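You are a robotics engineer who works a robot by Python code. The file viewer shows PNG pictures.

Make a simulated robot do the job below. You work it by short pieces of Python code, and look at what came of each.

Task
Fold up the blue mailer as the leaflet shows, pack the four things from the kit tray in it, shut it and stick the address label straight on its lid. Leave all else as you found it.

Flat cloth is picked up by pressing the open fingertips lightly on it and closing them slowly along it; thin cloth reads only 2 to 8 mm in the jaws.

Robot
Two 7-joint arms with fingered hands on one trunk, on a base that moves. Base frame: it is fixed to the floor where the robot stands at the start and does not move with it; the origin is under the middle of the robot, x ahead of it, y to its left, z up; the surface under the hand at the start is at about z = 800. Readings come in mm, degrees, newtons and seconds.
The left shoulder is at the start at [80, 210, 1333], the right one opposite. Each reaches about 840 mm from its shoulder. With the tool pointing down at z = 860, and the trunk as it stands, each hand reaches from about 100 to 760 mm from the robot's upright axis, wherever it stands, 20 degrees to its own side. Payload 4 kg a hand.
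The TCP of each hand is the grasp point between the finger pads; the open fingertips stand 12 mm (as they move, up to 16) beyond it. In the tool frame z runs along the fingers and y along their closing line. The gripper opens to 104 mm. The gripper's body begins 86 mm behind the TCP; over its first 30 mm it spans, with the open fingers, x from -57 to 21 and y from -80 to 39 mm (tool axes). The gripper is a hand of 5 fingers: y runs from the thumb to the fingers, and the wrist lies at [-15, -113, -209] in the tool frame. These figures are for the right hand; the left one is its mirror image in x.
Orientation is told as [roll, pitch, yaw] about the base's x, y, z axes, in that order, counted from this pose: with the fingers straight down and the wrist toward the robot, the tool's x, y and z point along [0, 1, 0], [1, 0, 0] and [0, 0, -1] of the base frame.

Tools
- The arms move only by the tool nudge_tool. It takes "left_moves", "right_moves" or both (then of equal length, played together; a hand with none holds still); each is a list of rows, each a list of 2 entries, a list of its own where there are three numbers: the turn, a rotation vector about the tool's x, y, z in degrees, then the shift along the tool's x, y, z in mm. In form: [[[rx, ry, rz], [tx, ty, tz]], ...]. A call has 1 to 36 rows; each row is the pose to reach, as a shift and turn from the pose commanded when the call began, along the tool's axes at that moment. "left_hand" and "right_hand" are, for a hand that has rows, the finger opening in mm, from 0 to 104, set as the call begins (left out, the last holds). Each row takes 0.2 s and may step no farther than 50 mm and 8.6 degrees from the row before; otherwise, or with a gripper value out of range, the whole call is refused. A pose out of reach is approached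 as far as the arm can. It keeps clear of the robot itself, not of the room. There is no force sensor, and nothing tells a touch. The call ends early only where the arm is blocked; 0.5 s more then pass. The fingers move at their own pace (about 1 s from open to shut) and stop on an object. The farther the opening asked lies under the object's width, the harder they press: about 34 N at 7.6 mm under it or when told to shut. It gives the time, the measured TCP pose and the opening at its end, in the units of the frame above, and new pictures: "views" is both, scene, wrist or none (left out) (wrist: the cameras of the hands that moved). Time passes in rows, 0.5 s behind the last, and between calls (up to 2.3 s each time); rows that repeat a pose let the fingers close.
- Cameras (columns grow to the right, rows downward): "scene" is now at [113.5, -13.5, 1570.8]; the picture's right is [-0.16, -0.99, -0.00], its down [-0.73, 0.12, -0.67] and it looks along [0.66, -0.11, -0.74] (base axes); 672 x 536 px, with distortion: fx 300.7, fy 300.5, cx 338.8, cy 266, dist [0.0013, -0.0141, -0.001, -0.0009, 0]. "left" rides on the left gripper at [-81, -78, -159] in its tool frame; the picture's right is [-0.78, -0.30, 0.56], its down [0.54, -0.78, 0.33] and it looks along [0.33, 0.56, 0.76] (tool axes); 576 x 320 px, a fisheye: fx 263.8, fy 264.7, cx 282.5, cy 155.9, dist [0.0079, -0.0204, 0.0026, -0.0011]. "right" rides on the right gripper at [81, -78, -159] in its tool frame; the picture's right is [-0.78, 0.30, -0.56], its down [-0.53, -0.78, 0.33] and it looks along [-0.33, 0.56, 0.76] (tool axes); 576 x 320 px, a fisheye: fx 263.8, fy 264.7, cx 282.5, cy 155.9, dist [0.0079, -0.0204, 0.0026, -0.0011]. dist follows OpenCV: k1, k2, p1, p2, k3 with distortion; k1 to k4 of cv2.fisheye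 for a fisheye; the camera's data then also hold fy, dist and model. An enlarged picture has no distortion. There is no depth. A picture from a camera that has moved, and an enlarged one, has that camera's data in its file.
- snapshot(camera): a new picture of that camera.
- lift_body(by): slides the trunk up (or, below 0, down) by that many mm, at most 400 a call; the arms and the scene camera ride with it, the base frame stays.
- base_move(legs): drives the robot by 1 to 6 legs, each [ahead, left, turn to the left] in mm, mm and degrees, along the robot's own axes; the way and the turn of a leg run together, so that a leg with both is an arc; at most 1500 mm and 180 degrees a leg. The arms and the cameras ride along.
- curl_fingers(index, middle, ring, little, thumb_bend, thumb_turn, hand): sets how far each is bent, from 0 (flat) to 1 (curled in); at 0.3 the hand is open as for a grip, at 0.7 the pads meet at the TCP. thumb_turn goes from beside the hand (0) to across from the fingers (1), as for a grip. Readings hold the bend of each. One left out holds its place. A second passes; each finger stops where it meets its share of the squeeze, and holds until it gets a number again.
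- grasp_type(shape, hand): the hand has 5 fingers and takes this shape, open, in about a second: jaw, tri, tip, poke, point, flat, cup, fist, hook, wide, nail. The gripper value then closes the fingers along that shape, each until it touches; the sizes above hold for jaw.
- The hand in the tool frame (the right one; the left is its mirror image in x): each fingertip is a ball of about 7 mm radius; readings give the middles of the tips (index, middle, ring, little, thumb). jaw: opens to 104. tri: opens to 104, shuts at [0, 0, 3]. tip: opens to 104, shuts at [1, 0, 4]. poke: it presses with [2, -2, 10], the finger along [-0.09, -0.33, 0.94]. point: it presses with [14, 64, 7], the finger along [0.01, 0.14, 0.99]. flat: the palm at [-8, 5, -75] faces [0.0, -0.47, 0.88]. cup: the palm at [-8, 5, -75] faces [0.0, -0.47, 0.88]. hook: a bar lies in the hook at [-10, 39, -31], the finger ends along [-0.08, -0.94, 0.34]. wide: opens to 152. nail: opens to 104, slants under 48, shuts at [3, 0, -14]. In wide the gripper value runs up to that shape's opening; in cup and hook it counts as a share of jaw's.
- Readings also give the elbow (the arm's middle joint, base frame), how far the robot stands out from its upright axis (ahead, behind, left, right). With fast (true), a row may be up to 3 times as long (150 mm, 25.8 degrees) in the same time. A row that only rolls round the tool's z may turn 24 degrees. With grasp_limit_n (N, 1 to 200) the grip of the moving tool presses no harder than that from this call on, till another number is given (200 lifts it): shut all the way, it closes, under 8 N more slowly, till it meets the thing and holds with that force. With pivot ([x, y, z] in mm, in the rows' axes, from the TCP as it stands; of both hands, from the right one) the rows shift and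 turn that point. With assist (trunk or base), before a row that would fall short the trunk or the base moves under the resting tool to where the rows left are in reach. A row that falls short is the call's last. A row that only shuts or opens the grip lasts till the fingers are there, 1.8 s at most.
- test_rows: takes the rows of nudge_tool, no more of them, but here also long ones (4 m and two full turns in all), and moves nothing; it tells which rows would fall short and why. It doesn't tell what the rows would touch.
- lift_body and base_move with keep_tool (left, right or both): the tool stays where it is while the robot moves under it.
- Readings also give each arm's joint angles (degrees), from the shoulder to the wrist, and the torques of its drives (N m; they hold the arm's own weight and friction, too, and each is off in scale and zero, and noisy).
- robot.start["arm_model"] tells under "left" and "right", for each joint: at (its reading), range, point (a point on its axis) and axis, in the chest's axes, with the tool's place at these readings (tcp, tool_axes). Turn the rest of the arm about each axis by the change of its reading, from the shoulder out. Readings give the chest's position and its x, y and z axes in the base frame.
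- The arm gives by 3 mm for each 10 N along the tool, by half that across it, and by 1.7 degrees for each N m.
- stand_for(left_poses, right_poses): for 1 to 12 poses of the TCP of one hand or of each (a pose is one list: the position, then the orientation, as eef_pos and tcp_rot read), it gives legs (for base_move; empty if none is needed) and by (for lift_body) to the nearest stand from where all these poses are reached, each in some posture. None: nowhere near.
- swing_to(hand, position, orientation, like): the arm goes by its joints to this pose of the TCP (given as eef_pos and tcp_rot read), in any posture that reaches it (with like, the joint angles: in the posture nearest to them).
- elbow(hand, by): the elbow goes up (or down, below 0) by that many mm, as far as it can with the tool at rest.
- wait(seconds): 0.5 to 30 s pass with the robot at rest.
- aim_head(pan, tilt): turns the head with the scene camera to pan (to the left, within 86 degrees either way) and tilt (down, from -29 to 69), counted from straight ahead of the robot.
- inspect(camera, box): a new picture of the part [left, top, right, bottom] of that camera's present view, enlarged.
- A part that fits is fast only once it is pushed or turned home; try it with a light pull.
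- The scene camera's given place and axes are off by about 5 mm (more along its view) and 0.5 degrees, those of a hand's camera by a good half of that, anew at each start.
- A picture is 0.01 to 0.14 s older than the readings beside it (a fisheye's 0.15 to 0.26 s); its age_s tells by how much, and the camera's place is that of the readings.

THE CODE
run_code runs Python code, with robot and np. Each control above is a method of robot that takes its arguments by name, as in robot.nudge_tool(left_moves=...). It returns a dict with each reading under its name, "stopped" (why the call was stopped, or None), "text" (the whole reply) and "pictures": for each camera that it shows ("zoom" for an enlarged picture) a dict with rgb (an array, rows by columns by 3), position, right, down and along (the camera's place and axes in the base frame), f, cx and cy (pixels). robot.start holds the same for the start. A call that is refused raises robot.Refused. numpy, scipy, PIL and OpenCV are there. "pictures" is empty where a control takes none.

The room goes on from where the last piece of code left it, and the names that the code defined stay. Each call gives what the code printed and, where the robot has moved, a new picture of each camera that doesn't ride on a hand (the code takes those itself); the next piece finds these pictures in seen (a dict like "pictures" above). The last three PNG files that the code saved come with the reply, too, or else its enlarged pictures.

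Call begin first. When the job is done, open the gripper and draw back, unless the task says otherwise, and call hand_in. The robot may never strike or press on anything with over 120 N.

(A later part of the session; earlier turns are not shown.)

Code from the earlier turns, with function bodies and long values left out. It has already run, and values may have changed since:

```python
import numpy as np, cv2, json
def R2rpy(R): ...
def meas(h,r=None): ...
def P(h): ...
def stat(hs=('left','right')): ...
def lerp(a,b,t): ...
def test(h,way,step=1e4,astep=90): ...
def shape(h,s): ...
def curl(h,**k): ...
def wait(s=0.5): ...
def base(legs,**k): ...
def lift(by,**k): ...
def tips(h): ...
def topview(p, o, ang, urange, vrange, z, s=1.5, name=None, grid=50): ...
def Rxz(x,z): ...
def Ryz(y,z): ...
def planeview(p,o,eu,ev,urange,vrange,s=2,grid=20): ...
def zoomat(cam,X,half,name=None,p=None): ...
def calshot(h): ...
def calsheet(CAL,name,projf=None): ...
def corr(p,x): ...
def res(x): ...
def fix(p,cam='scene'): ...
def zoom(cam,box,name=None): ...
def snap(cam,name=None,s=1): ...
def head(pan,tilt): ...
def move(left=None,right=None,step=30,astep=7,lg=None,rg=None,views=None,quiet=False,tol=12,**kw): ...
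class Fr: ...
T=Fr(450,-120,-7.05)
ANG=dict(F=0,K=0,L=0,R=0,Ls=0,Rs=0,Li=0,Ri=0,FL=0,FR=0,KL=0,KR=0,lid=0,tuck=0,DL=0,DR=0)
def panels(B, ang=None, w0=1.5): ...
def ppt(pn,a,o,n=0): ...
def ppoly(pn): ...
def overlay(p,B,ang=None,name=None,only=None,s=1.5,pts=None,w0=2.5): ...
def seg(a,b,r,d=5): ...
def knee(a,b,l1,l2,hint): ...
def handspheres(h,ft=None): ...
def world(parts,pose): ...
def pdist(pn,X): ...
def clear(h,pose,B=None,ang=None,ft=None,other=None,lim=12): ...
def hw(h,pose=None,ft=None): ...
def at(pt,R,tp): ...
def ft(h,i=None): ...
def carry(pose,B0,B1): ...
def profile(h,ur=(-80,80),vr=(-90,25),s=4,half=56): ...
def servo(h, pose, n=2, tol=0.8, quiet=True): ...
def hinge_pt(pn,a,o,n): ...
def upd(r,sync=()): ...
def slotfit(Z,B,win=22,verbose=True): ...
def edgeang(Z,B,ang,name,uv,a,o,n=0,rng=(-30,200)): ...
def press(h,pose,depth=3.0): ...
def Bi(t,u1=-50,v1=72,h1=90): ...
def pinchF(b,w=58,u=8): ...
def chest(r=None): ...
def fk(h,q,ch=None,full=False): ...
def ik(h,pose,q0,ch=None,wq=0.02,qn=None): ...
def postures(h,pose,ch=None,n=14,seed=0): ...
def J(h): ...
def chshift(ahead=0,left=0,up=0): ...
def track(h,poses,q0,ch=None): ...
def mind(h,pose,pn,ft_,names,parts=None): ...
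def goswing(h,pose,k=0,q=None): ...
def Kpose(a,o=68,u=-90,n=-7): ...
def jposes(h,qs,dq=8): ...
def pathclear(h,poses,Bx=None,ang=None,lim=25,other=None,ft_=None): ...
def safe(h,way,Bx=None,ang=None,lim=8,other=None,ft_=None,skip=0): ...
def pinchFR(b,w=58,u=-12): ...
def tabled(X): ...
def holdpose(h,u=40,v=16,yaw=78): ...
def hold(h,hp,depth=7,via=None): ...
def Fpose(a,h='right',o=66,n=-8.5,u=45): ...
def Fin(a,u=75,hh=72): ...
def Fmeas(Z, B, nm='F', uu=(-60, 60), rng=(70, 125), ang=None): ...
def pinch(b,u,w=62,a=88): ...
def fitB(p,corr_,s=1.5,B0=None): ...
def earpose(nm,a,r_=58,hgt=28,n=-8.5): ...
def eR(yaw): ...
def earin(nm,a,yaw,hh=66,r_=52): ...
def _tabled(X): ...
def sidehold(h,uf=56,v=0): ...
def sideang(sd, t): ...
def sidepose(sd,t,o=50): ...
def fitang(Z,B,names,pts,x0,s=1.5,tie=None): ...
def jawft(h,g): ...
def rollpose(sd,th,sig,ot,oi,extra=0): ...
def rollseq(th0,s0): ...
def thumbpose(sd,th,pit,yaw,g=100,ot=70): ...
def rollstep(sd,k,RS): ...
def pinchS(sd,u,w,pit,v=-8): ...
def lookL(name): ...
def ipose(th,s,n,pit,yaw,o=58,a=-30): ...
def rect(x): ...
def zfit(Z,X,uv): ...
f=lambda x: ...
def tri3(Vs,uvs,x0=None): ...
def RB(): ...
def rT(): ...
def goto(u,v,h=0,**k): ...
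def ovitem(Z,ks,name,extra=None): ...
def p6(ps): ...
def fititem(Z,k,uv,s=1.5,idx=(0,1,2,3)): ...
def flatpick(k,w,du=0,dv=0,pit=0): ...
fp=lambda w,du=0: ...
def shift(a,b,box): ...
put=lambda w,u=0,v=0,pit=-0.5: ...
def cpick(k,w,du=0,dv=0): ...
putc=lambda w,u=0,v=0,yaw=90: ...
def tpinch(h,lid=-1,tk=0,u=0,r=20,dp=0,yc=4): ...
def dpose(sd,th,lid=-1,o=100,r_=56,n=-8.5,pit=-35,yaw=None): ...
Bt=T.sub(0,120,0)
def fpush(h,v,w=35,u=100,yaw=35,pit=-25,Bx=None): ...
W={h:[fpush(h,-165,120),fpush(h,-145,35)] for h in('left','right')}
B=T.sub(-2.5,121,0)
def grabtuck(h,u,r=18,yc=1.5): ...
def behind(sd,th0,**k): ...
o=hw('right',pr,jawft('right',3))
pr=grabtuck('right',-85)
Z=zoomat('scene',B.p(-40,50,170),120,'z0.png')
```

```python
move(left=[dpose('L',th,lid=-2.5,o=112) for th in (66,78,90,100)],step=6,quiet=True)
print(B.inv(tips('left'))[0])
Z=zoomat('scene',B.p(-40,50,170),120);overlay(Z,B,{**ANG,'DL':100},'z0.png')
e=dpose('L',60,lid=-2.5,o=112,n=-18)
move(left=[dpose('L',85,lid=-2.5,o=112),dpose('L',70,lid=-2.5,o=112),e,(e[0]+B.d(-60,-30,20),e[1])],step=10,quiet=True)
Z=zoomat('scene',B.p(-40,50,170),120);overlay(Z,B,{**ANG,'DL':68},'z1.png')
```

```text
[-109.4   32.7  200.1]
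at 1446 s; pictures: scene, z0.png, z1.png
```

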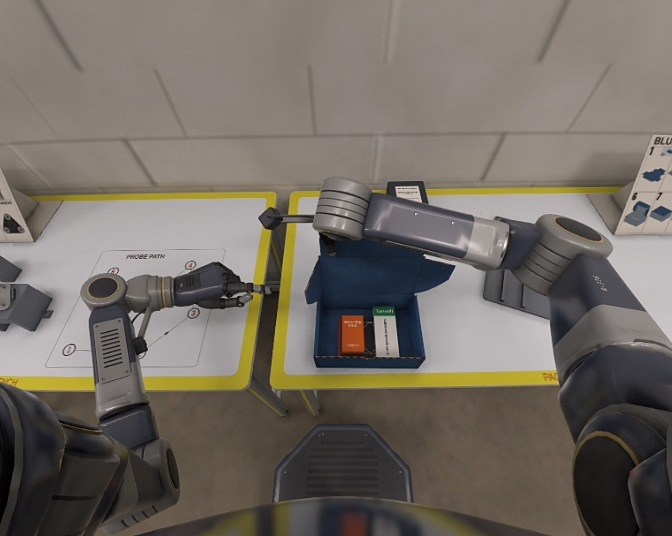

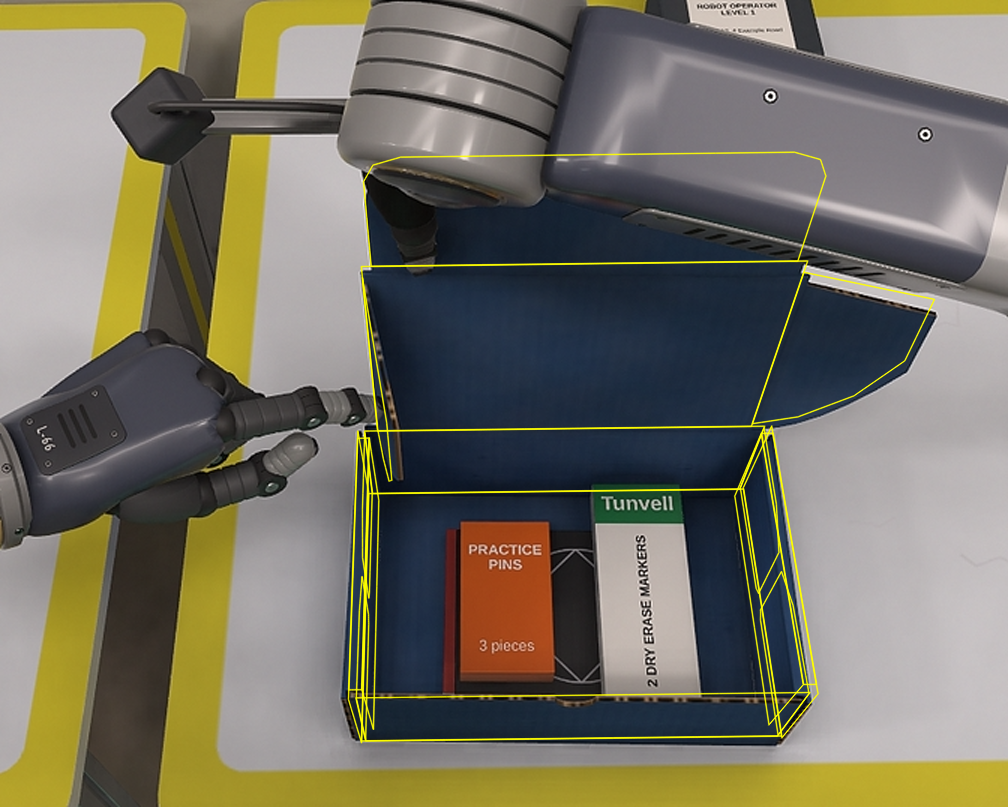

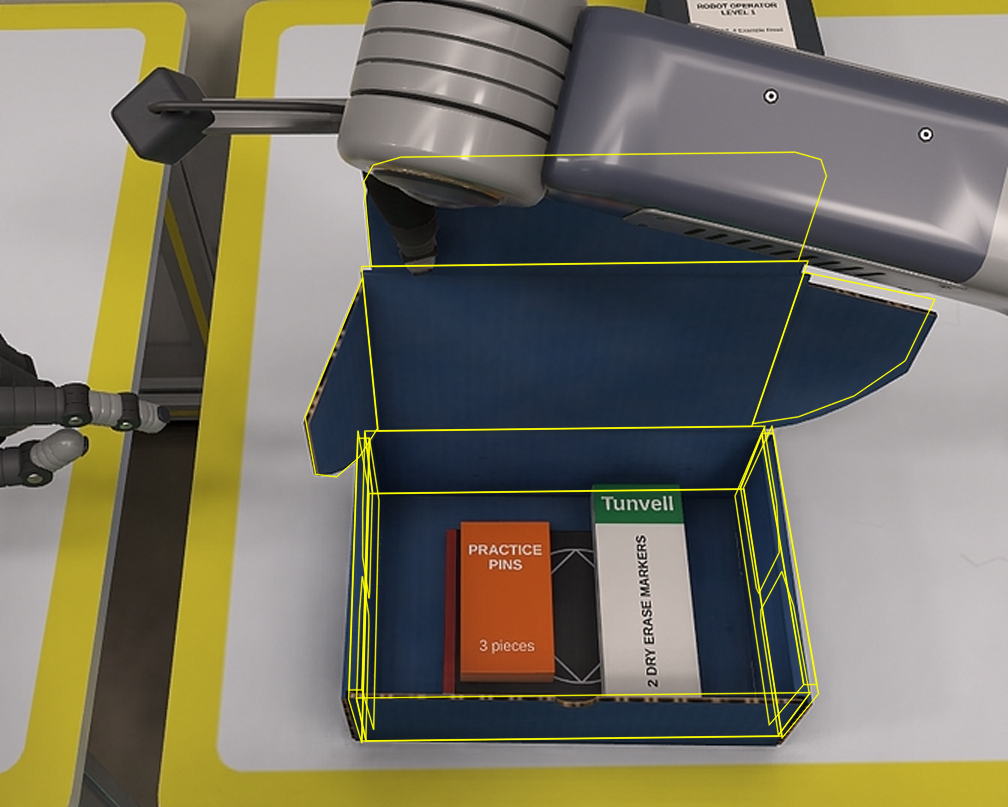

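```python
ANG['DL']=68
move(right=[pr],step=4,quiet=True)
move(right=[None]*3,rg=30,quiet=True)
move(right=[(pr[0]+B.d(0,0,85),pr[1]),(pr[0]+B.d(200,-90,100),B.R(0,-5,25))],step=16,quiet=True)
move(left=[(RB().p(-290,350,300),RB().R(0,-10,-35))],right=[(RB().p(310,350,260),RB().R(0,-20,45))],step=30,quiet=True)
shape('right','point'); shape('left','jaw'); move(left=[None],lg=30,quiet=True)
goto(70,-272)
for h in ('left','right'): robot.elbow(hand=h,by=-150)
wait(0.5); stat()
Z=zoomat('scene',B.p(20,30,150),125,'z0.png');overlay(Z,B,ANG,'z1.png')
```

```text
[168.4, -160.1, -8.1] None
(array([  74., -275.]), -1.0)
left pos [ 558.    79.9 1101.1] rpy [  0.4  -9.9 -43.1] err [-0.1  1.5 -1.4] 0.1 grip 30.6 J [76, 19, -30, 126, 62, -112, -40] elb [300, 114, 1046]
right pos [ 472.7 -513.9 1059.2] rpy [  0.3 -19.9  36.6] err [0.7 2.4 0.7] 0.2 grip 96.0 J [99, 16, -48, 112, 75, -106, -62] elb [182, -444, 1040]
t 1464.1 stopped None
at 1464 s; pictures: scene, z0.png, z1.png
```

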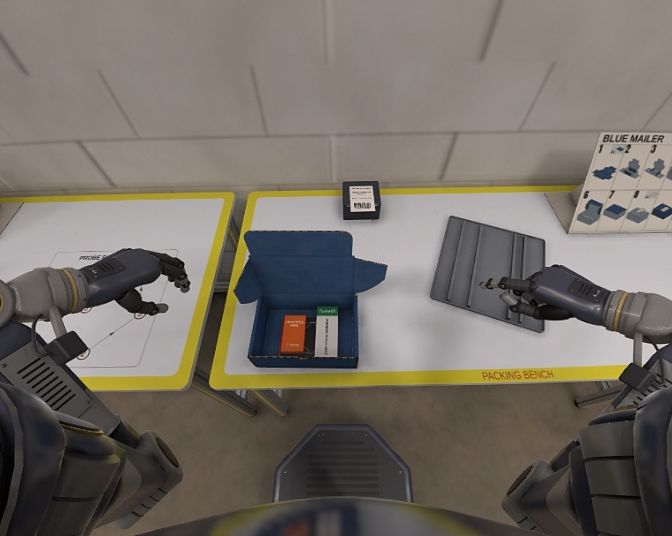

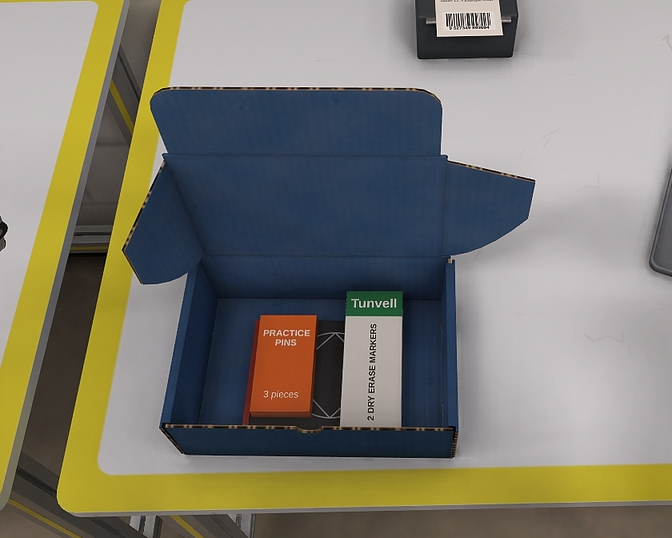

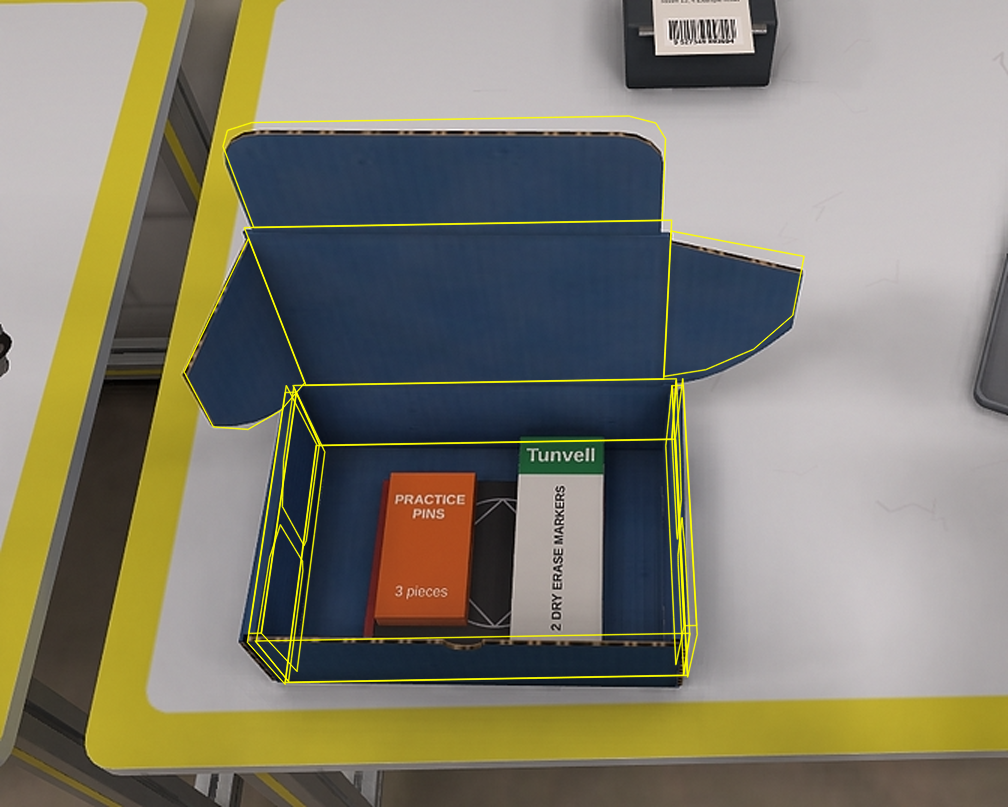

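```python
B=fitB(Z,[((-121,-81.5,84),(248,637)),((121,-81.5,84),(684,644)),((-121,81,84),(293,385)),((121,81,84),(677,383))]); print(B)
ANG['lid']=-1.5; ANG['tuck']=2
overlay(Z,B,ANG,'z0.png')
pl=grabtuck('left',85,yc=2.5)
behind('R',0,o=112)
Z=zoomat('scene',B.p(40,50,170),120);overlay(Z,B,ANG,'z1.png'); stat()
```

```text
fit res [-0.8  1.3  0.6 -1.  -0.3 -1.4  0.5  1.1] Fr(T u=-4.3 v=120.8 h=-1.40)
Fr(T u=-4.3 v=120.8 h=-1.40)
[[ 94.4  93.7 258.7]
 [ 74.8  92.8 259.4]
 [ 59.8  94.  262.9]
 [ 45.   92.4 275.1]
 [ 88.5  81.8 261.2]] err [2.6 0.2 5.6]
left pos [ 646.2 -230.3 1062.8] rpy [ -0.7   2.3 -10.8] err [ 0.1 -2.6  5.5] 0.6 grip 0.1 J [18, 67, -83, 100, 35, -90, 74] elb [548, 104, 1217]
right pos [ 652.9 -365.3  958.8] rpy [ -0.1 -35.4  77.6] err [0. 0. 0.] 0.0 grip 96.0 J [41, 39, -50, 52, 102, -87, -98] elb [323, -524, 1090]
t 1479.0 stopped None
at 1479 s; pictures: scene, z0.png, z1.png
```

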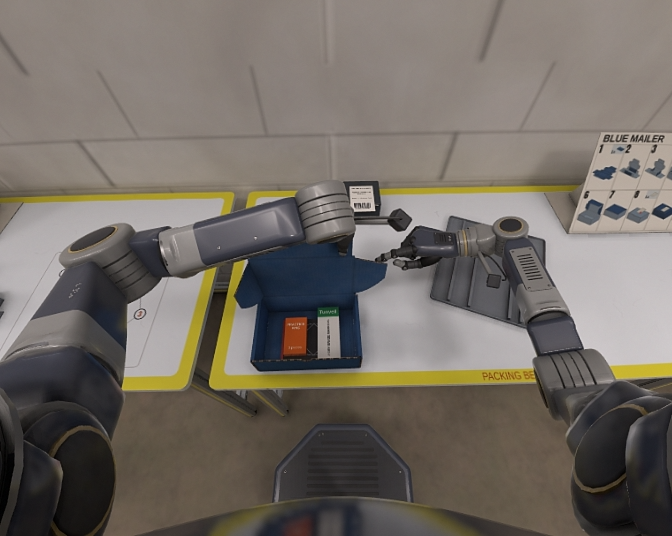

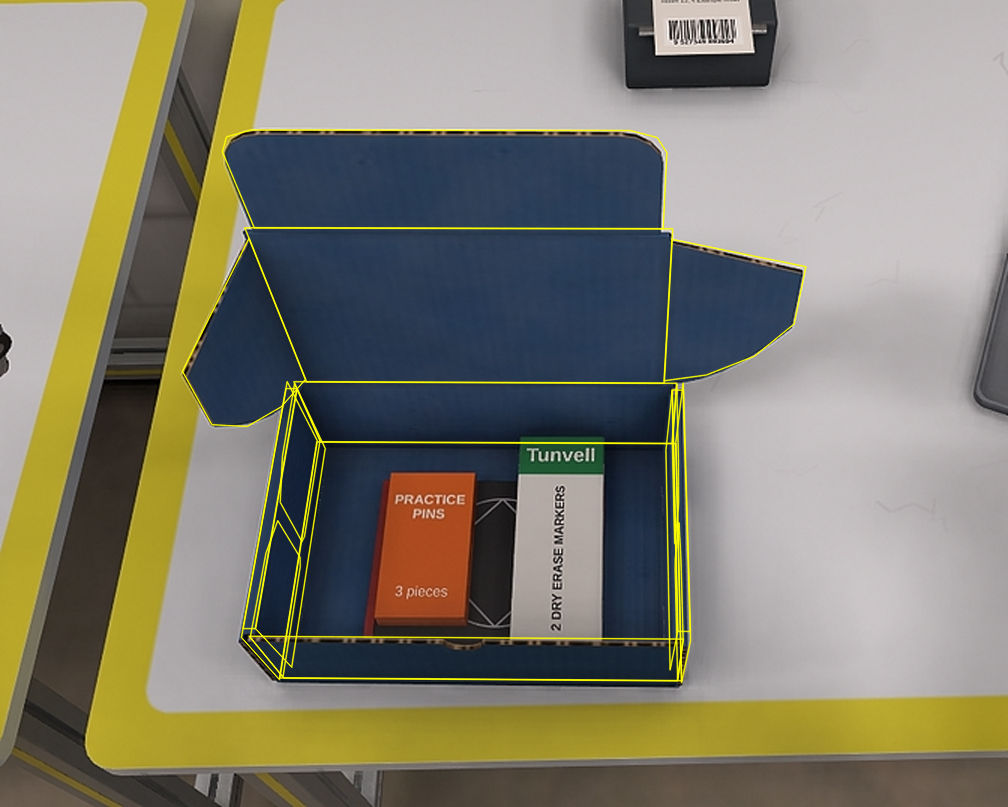

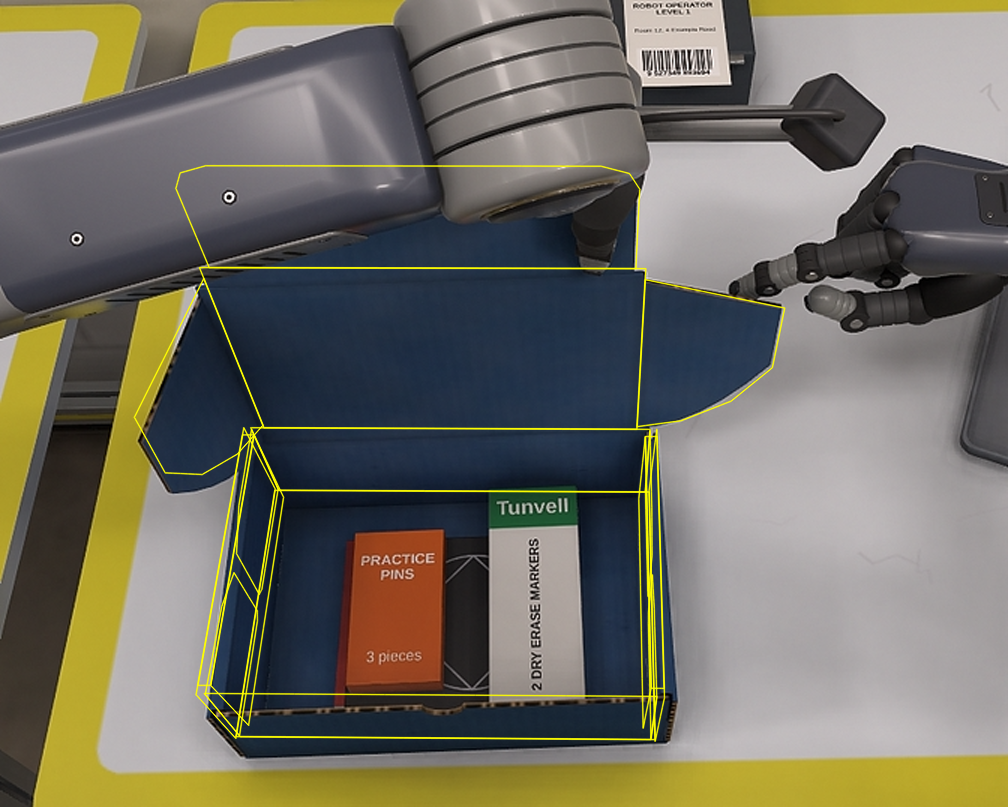

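```python
B=fitB(Z,[((-121,-81.5,84),(214,716)),((121,-81.5,84),(670,700)),((121,81,84),(650,429))]); print(B)
move(right=[dpose('R',th,lid=-1.5,o=112) for th in (0,11,22,34,45,55)],step=6,quiet=True)
Z=zoomat('scene',B.p(40,50,170),120);overlay(Z,B,{**ANG,'DR':55},'z0.png')
```

```text
fit res [-0.3 -0.2  0.1 -0.7  0.2  0.8] Fr(T u=-0.7 v=115.8 h=1.11)
Fr(T u=-0.7 v=115.8 h=1.11)
at 1483 s; pictures: scene, z0.png
```

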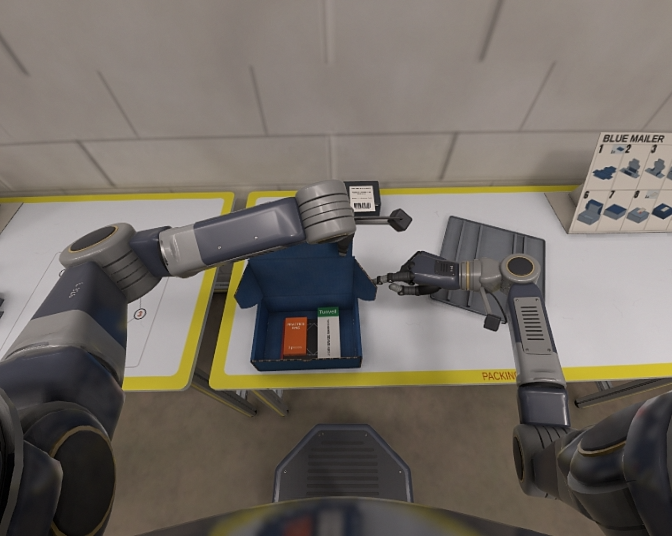

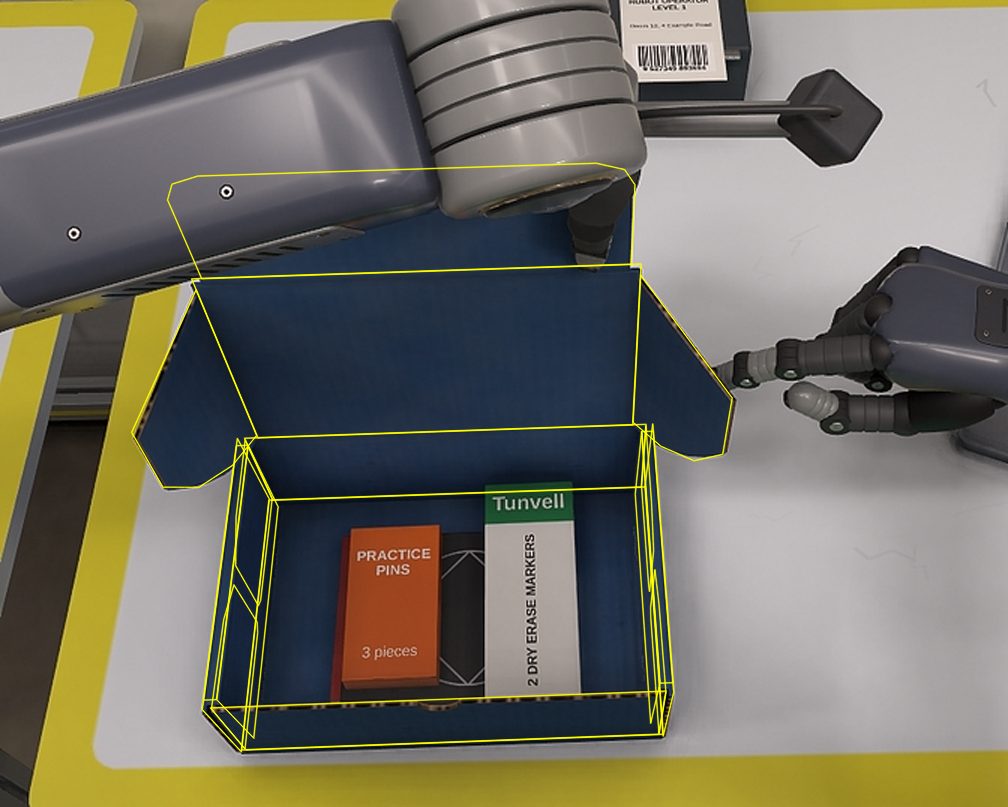

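```python
move(right=[dpose('R',th,lid=-1.5,o=112) for th in (66,78,90,101)],step=6,quiet=True)
Z=zoomat('scene',B.p(40,50,170),120);overlay(Z,B,{**ANG,'DR':101},'z0.png')
e=dpose('R',60,lid=-1.5,o=112,n=-18)
move(right=[dpose('R',85,lid=-1.5,o=112),dpose('R',70,lid=-1.5,o=112),e,(e[0]+B.d(70,-30,20),e[1])],step=10,quiet=True)
move(left=[pl],step=4,quiet=True)
move(left=[None]*3,lg=30,quiet=True)
move(left=[(pl[0]+B.d(0,0,85),pl[1]),(pl[0]+B.d(-260,-110,100),B.R(0,-5,-25))],step=16,quiet=True)
ANG['DR']=68
Z=zoomat('scene',B.p(0,50,170),125);overlay(Z,B,ANG,'z1.png')
```

```text
at 1497 s; pictures: scene, z0.png, z1.png
```

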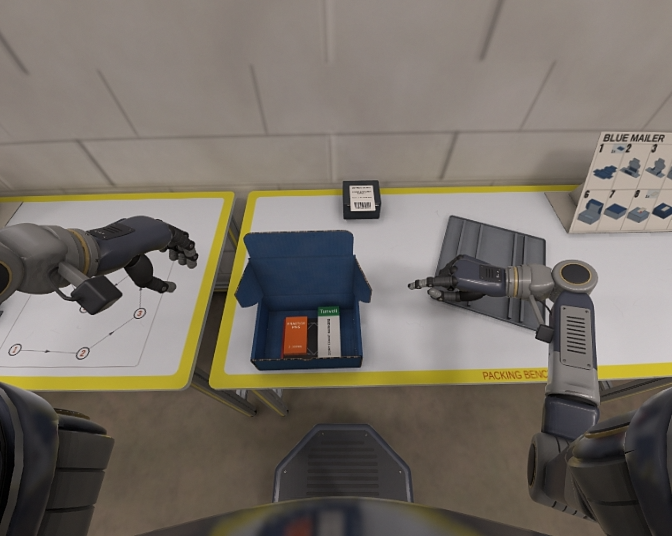

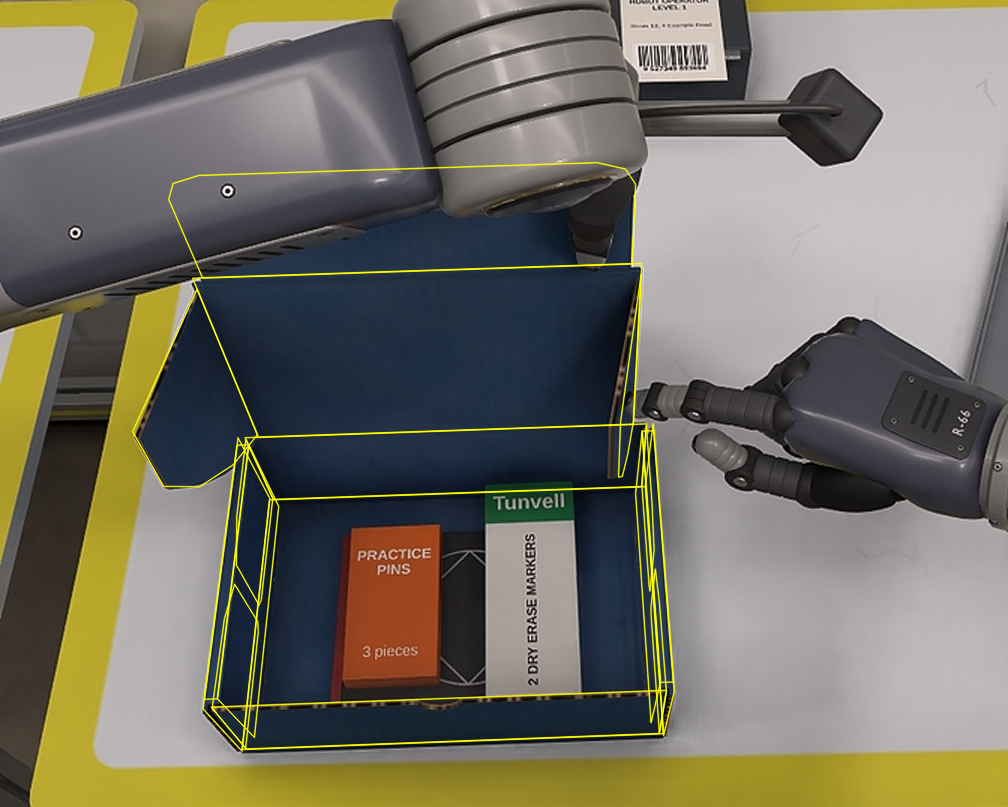

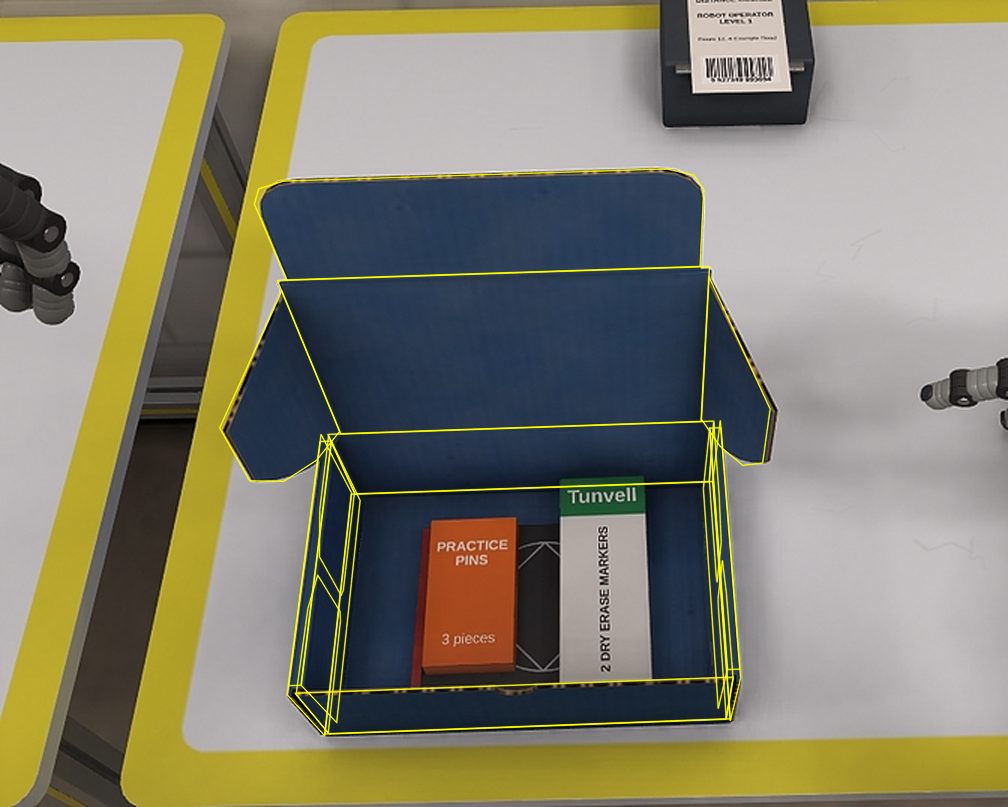

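```python
def tfold(h,t,u=-10,r=46):
    lid=np.interp(t,[0,10,50,100],[-1.5,-1.5,-8,-14]); lead=np.interp(t,[0,10,50,100],[0,8,13,18])
    return tpinch(h,lid=lid,tk=t,u=u,r=r,dp=-lead,yc=4),{'lid':lid,'tuck':t}
ts=[10,20,32,45,58,70,82,92,102]
p0=tpinch('left',lid=-1.5,tk=3,u=-10,r=46,dp=-2,yc=4)
appr=[(p0[0]+B.d(-40,-30,62),p0[1]),(p0[0]+B.d(0,0,55),p0[1]),p0]
for t in ts:
    ps,a=tfold('left',t); print(t,B.inv(ps[0]),R2rpy(ps[1]),clear('left',ps,B,{**ANG,**a},ft=jawft('left',3),lim=10))
print(test('left',appr+[tfold('left',t)[0] for t in ts],astep=30))
track('left',appr+[tfold('left',t)[0] for t in ts],J('left'))
```

```text
10 [-10.   82.3 288.9] [-0.   0.5 -9.9] thumb/tuck:-2 index/tuck:-1 middle/tuck:0 ring/tuck:3 little/tuck:8
20 [-10.   79.7 287.3] [  0.5  -6.6 -10. ] thumb/tuck:-2 index/tuck:-1 middle/tuck:0 ring/tuck:3 little/tuck:8
32 [-10.   77.1 283.9] [  1.1 -15.1 -10.1] thumb/tuck:-3 index/tuck:-1 middle/tuck:0 ring/tuck:3 little/tuck:8
45 [-10.   74.9 278.5] [  1.8 -24.4 -10.3] thumb/tuck:-4 index/tuck:-1 middle/tuck:0 ring/tuck:3 little/tuck:9
58 [-10.   72.5 271.4] [  2.7 -34.1 -10.8] thumb/tuck:-5 index/tuck:-1 middle/tuck:0 ring/tuck:3 little/tuck:9
70 [-10.   71.  263.5] [  3.8 -43.5 -11.5] thumb/tuck:-5 index/tuck:-1 middle/tuck:0 ring/tuck:3 little/tuck:9
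82 [-10.   70.7 254.8] [  5.3 -52.8 -12.6] thumb/tuck:-6 index/tuck:-1 middle/tuck:0 ring/tuck:3 little/tuck:9
92 [-10.   71.7 246.9] [  7.1 -60.5 -14.1] thumb/tuck:-7 index/tuck:-1 middle/tuck:0 ring/tuck:3 little/tuck:10
102 [-10.   73.1 238.7] [ 10.3 -68.6 -17. ] thumb/tuck:-7 index/tuck:-1 middle/tuck:-0 ring/tuck:3 little/tuck:10
every row is in reach
left fingertips at the last pose, as now bent (base frame): [[648.0, -141.0, 1058.0], [650.0, -124.0, 1059.0], [649.0, -108.0, 1061.0], [640.0, -91.0, 1069.0], [632.0, -130.0, 1016.0]]
   [43, 73, -71, 120, 50, -99, 61] 0.2 [-340.    8.  439.]
   [34, 75, -73, 111, 47, -97, 63] 0.0 [-307.   40.  445.]
   [37, 68, -81, 111, 39, -91, 64] 0.0 [-312.   23.  416.]
   [37, 68, -82, 113, 38, -91, 65] 0.0 [-314.   21.  414.]
   [39, 66, -88, 118, 28, -89, 69] 0.0 [-320.   12.  407.]
   [42, 63, -96, 122, 14, -87, 74] 0.0 [-326.    0.  398.]
   [44, 61, -106, 124, -4, -86, 81] 0.0 [-330.  -11.  389.]
   [46, 58, -118, 124, -23, -86, 88] 0.0 [-332.  -21.  380.]
   [47, 56, -128, 120, -40, -87, 96] 0.0 [-329.  -25.  372.]
   [47, 53, -135, 113, -54, -91, 104] 0.0 [-322.  -26.  362.]
   [45, 51, -139, 106, -63, -94, 109] 0.0 [-312.  -26.  353.]
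   [43, 48, -141, 97, -71, -98, 114] 0.0 [-300.  -26.  341.]
at 1497 s; pictures: scene
```

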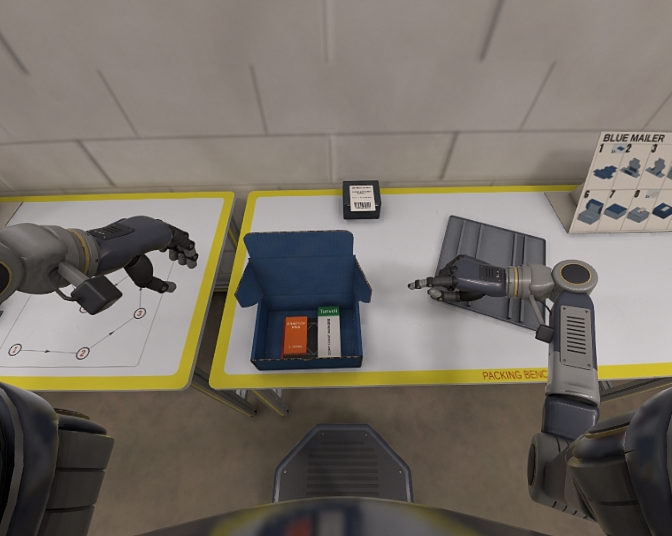

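```python
def tfold(h,t,u=-10,r=46):
    lid=np.interp(t,[0,10,50,100],[-1.5,-1.5,-8,-15]); lead=np.interp(t,[0,10,50,100],[0,6,8,9])
    return tpinch(h,lid=lid,tk=t,u=u,r=r,dp=-lead,yc=4),{'lid':lid,'tuck':t}
ANG['tuck']=3
t_=test('left',appr+[tfold('left',t)[0] for t in ts],astep=30); print(t_); assert 'every row' in t_
safe('left',appr,B,ANG,lim=4,other=hw('right'))
move(left=appr[:2],step=25,quiet=True); servo('left',appr[1])
move(left=[p0],step=10,quiet=True)
move(left=[None]*4,lg=0,grasp_limit_n=22,quiet=True)
print(B.inv(tips('left')))
move(left=[tfold('left',t)[0] for t in (10,20,32,45)],step=6,astep=4,quiet=True)
print(B.inv(tips('left')),'err',B.inv(meas('left')[0])-B.inv(P('left'))); stat()
Z=zoomat('scene',B.p(0,50,170),125);overlay(Z,B,{**ANG,**tfold('left',45)[1]},'z1.png')
R_=snap('right'); overlay(R_,B,{**ANG,**tfold('left',45)[1]},'r.png',only=['lid','tuck','R','DR'])
```

```text
every row is in reach
left fingertips at the last pose, as now bent (base frame): [[648.0, -141.0, 1059.0], [650.0, -124.0, 1060.0], [648.0, -108.0, 1062.0], [639.0, -91.0, 1068.0], [638.0, -131.0, 1015.0]]
[[ -1.9  95.4 285.2]
 [-22.   95.  284.1]
 [-36.6  95.6 287.8]
 [-52.7  96.6 300.6]
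 [-10.6  84.  285.9]]
[[ -0.1  81.4 285.9]
 [-21.   81.  285.4]
 [-35.3  79.1 289.7]
 [-50.2  75.4 300.7]
 [ -9.2  70.  280. ]] err [ 1.2 -1.   7.7]
left pos [ 639.2 -132.4 1086. ] rpy [  2.1 -29.5 -10.8] err [-1.1 -1.1  7.7] 0.6 grip 0.0 J [46, 60, -111, 126, -12, -86, 84] elb [476, 212, 1190]
right pos [ 553.1 -410.5  982.3] rpy [  0.  -34.9  67.4] err [2.  2.5 0.6] 0.1 grip 96.0 J [74, 22, -55, 81, 90, -96, -88] elb [218, -480, 1051]
t 1506.5 stopped None
at 1507 s; pictures: scene, z1.png, r.png
```

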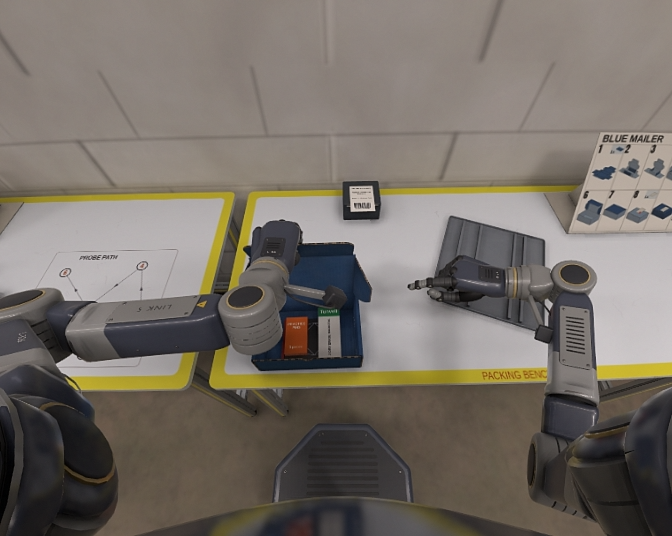

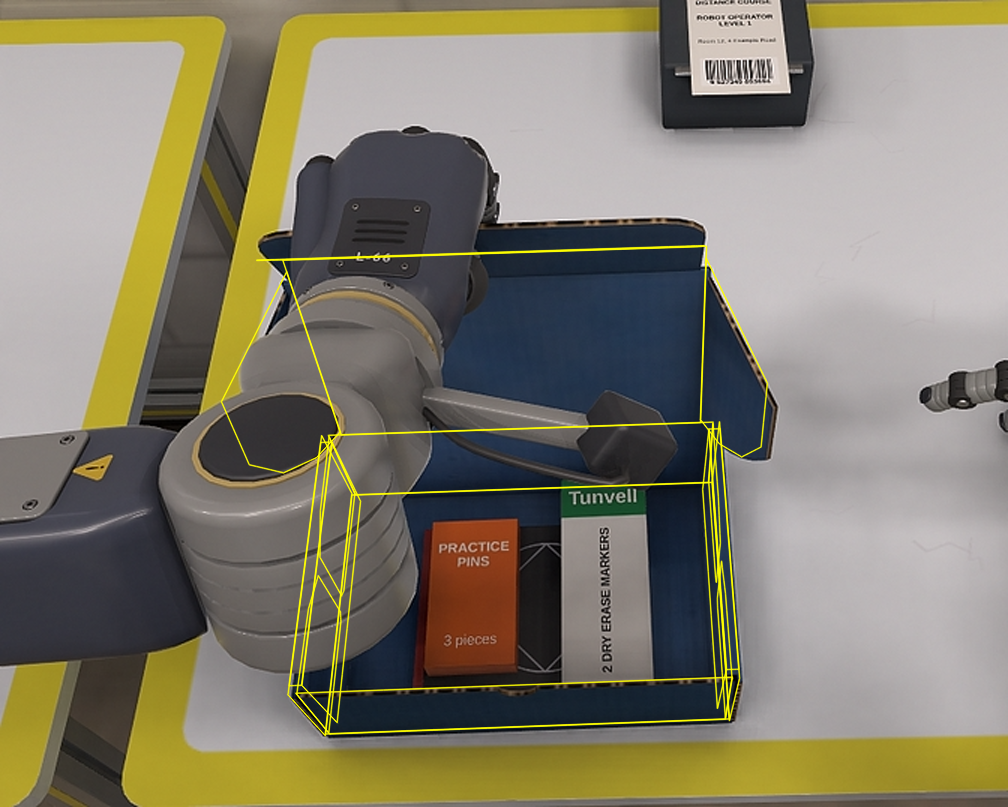

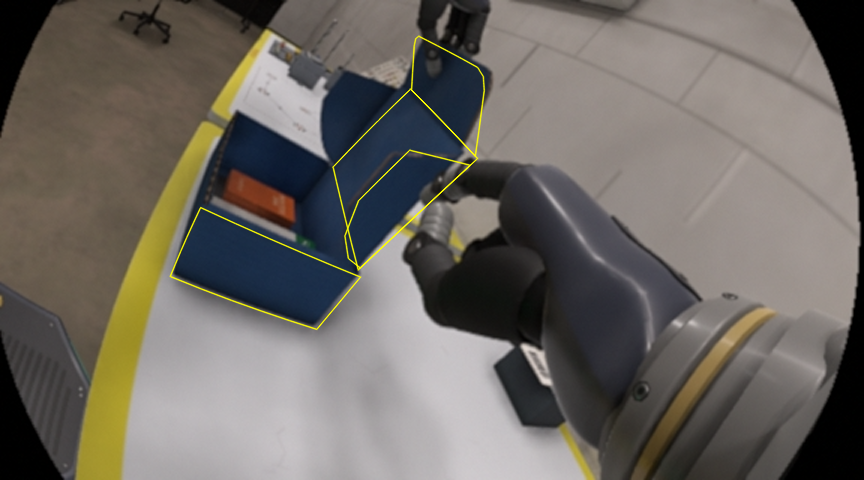

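```python
def tfold(h,t,u=-10,r=46):
    lid=np.interp(t,[0,45,58,70,82,100],[-1.5,-3,-3,-6,-10,-14]); lead=np.interp(t,[0,10,50,100],[0,6,8,9])
    return tpinch(h,lid=lid,tk=t,u=u,r=r,dp=-lead,yc=4),{'lid':lid,'tuck':t}
move(left=[tfold('left',t)[0] for t in (45,58,70)],step=5,astep=4,quiet=True)
print(B.inv(tips('left')),'err',B.inv(meas('left')[0])-B.inv(P('left'))); stat()
Z=zoomat('scene',B.p(0,50,170),125);overlay(Z,B,{**ANG,**tfold('left',70)[1]},'z1.png')
R_=zoom('right',[100,0,360,230]); overlay(R_,B,{**ANG,**tfold('left',70)[1]},'r.png',only=['lid','tuck','R','DR'])
```

```text
[[ -0.7  63.1 268.4]
 [-17.8  63.7 267.3]
 [-35.   60.3 269.4]
 [-50.8  50.4 278.3]
 [ -8.6  55.9 258.3]] err [0.5 0.2 3.4]
left pos [ 622.9 -130.  1065.3] rpy [  5.  -55.  -12.3] err [ 0.1 -0.6  3.4] 0.7 grip 0.0 J [44, 54, -138, 115, -56, -97, 104] elb [472, 198, 1167]
right pos [ 553.6 -410.4  982.2] rpy [  0.  -34.9  67.4] err [2.5 2.6 0.5] 0.1 grip 96.0 J [74, 22, -55, 81, 90, -96, -88] elb [218, -481, 1051]
t 1509.0 stopped None
at 1509 s; pictures: scene, z1.png, r.png
```

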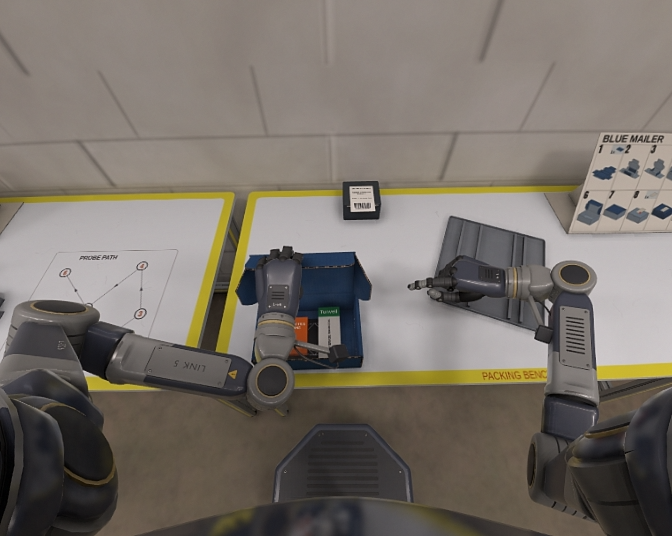

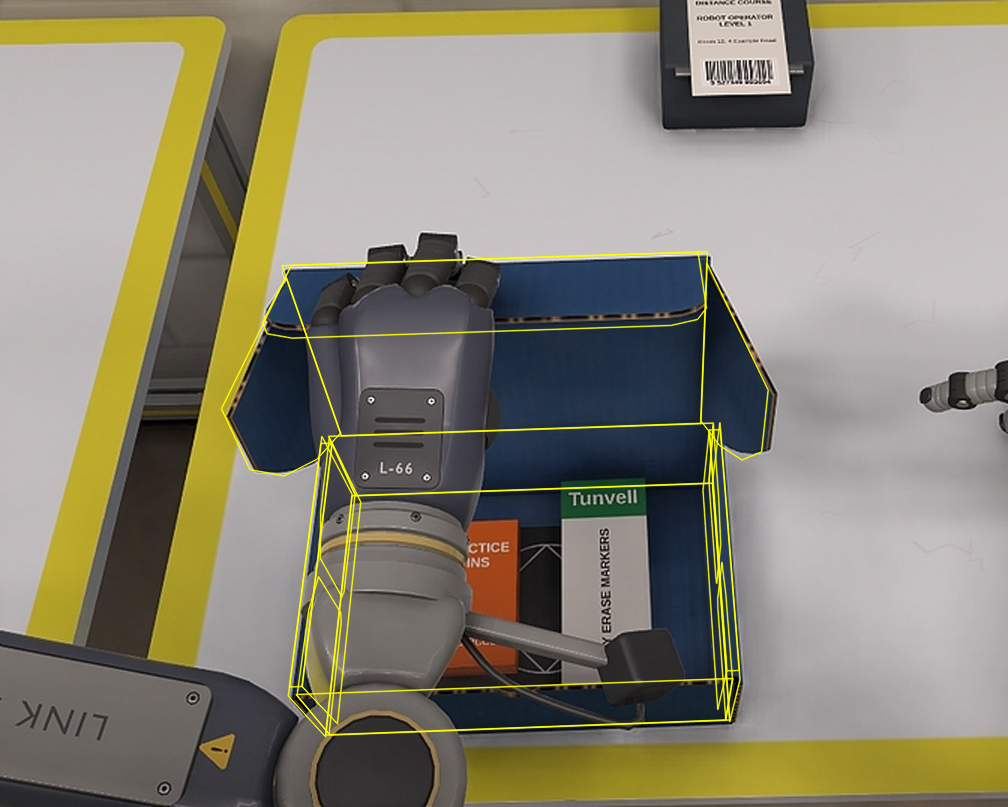

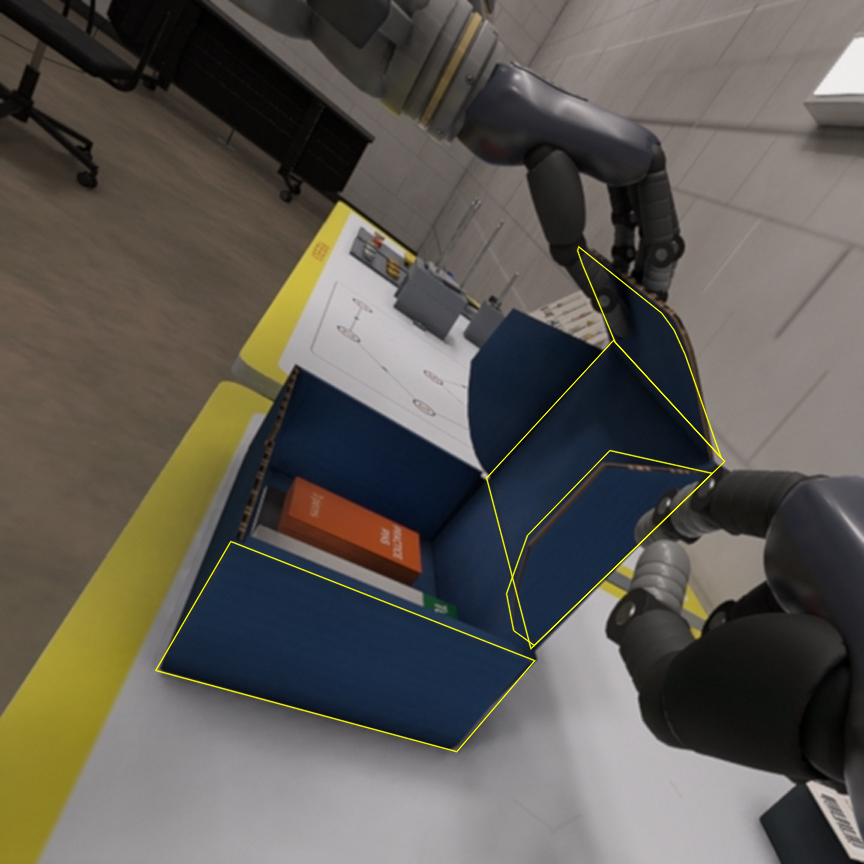

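```python
way=[tfold('left',t)[0] for t in (82,92,104)]
t_=test('left',way,astep=30); print(t_); assert 'every row' in t_
move(left=way,step=5,astep=4,quiet=True)
print(B.inv(tips('left')),'err',B.inv(meas('left')[0])-B.inv(P('left'))); stat()
Z=zoomat('scene',B.p(0,50,170),125);overlay(Z,B,{**ANG,**tfold('left',102)[1]},'z1.png')
R_=zoom('right',[100,0,360,230]); overlay(R_,B,{**ANG,**tfold('left',102)[1]},'r.png',only=['lid','tuck','R','DR'])
```

```text
every row is in reach
left fingertips at the last pose, as now bent (base frame): [[643.0, -141.0, 1042.0], [646.0, -124.0, 1042.0], [644.0, -105.0, 1042.0], [633.0, -89.0, 1046.0], [642.0, -133.0, 1030.0]]
[[ -0.   77.6 245.1]
 [-17.5  77.1 245.2]
 [-34.4  74.6 245. ]
 [-50.1  61.8 248.8]
 [ -8.   75.1 232.5]] err [1.2 0.7 3.4]
left pos [ 639.1 -132.3 1039.9] rpy [ 20.7 -79.6 -27.1] err [ 0.6 -1.2  3.4] 0.4 grip 0.0 J [47, 40, -140, 86, -87, -99, 119] elb [428, 174, 1111]
right pos [ 553.  -411.1  983.6] rpy [  0.  -34.9  67.4] err [1.9 1.9 1.9] 0.1 grip 96.0 J [74, 22, -55, 82, 90, -96, -88] elb [219, -481, 1052]
t 1511.1 stopped None
at 1511 s; pictures: scene, z1.png, r.png
```

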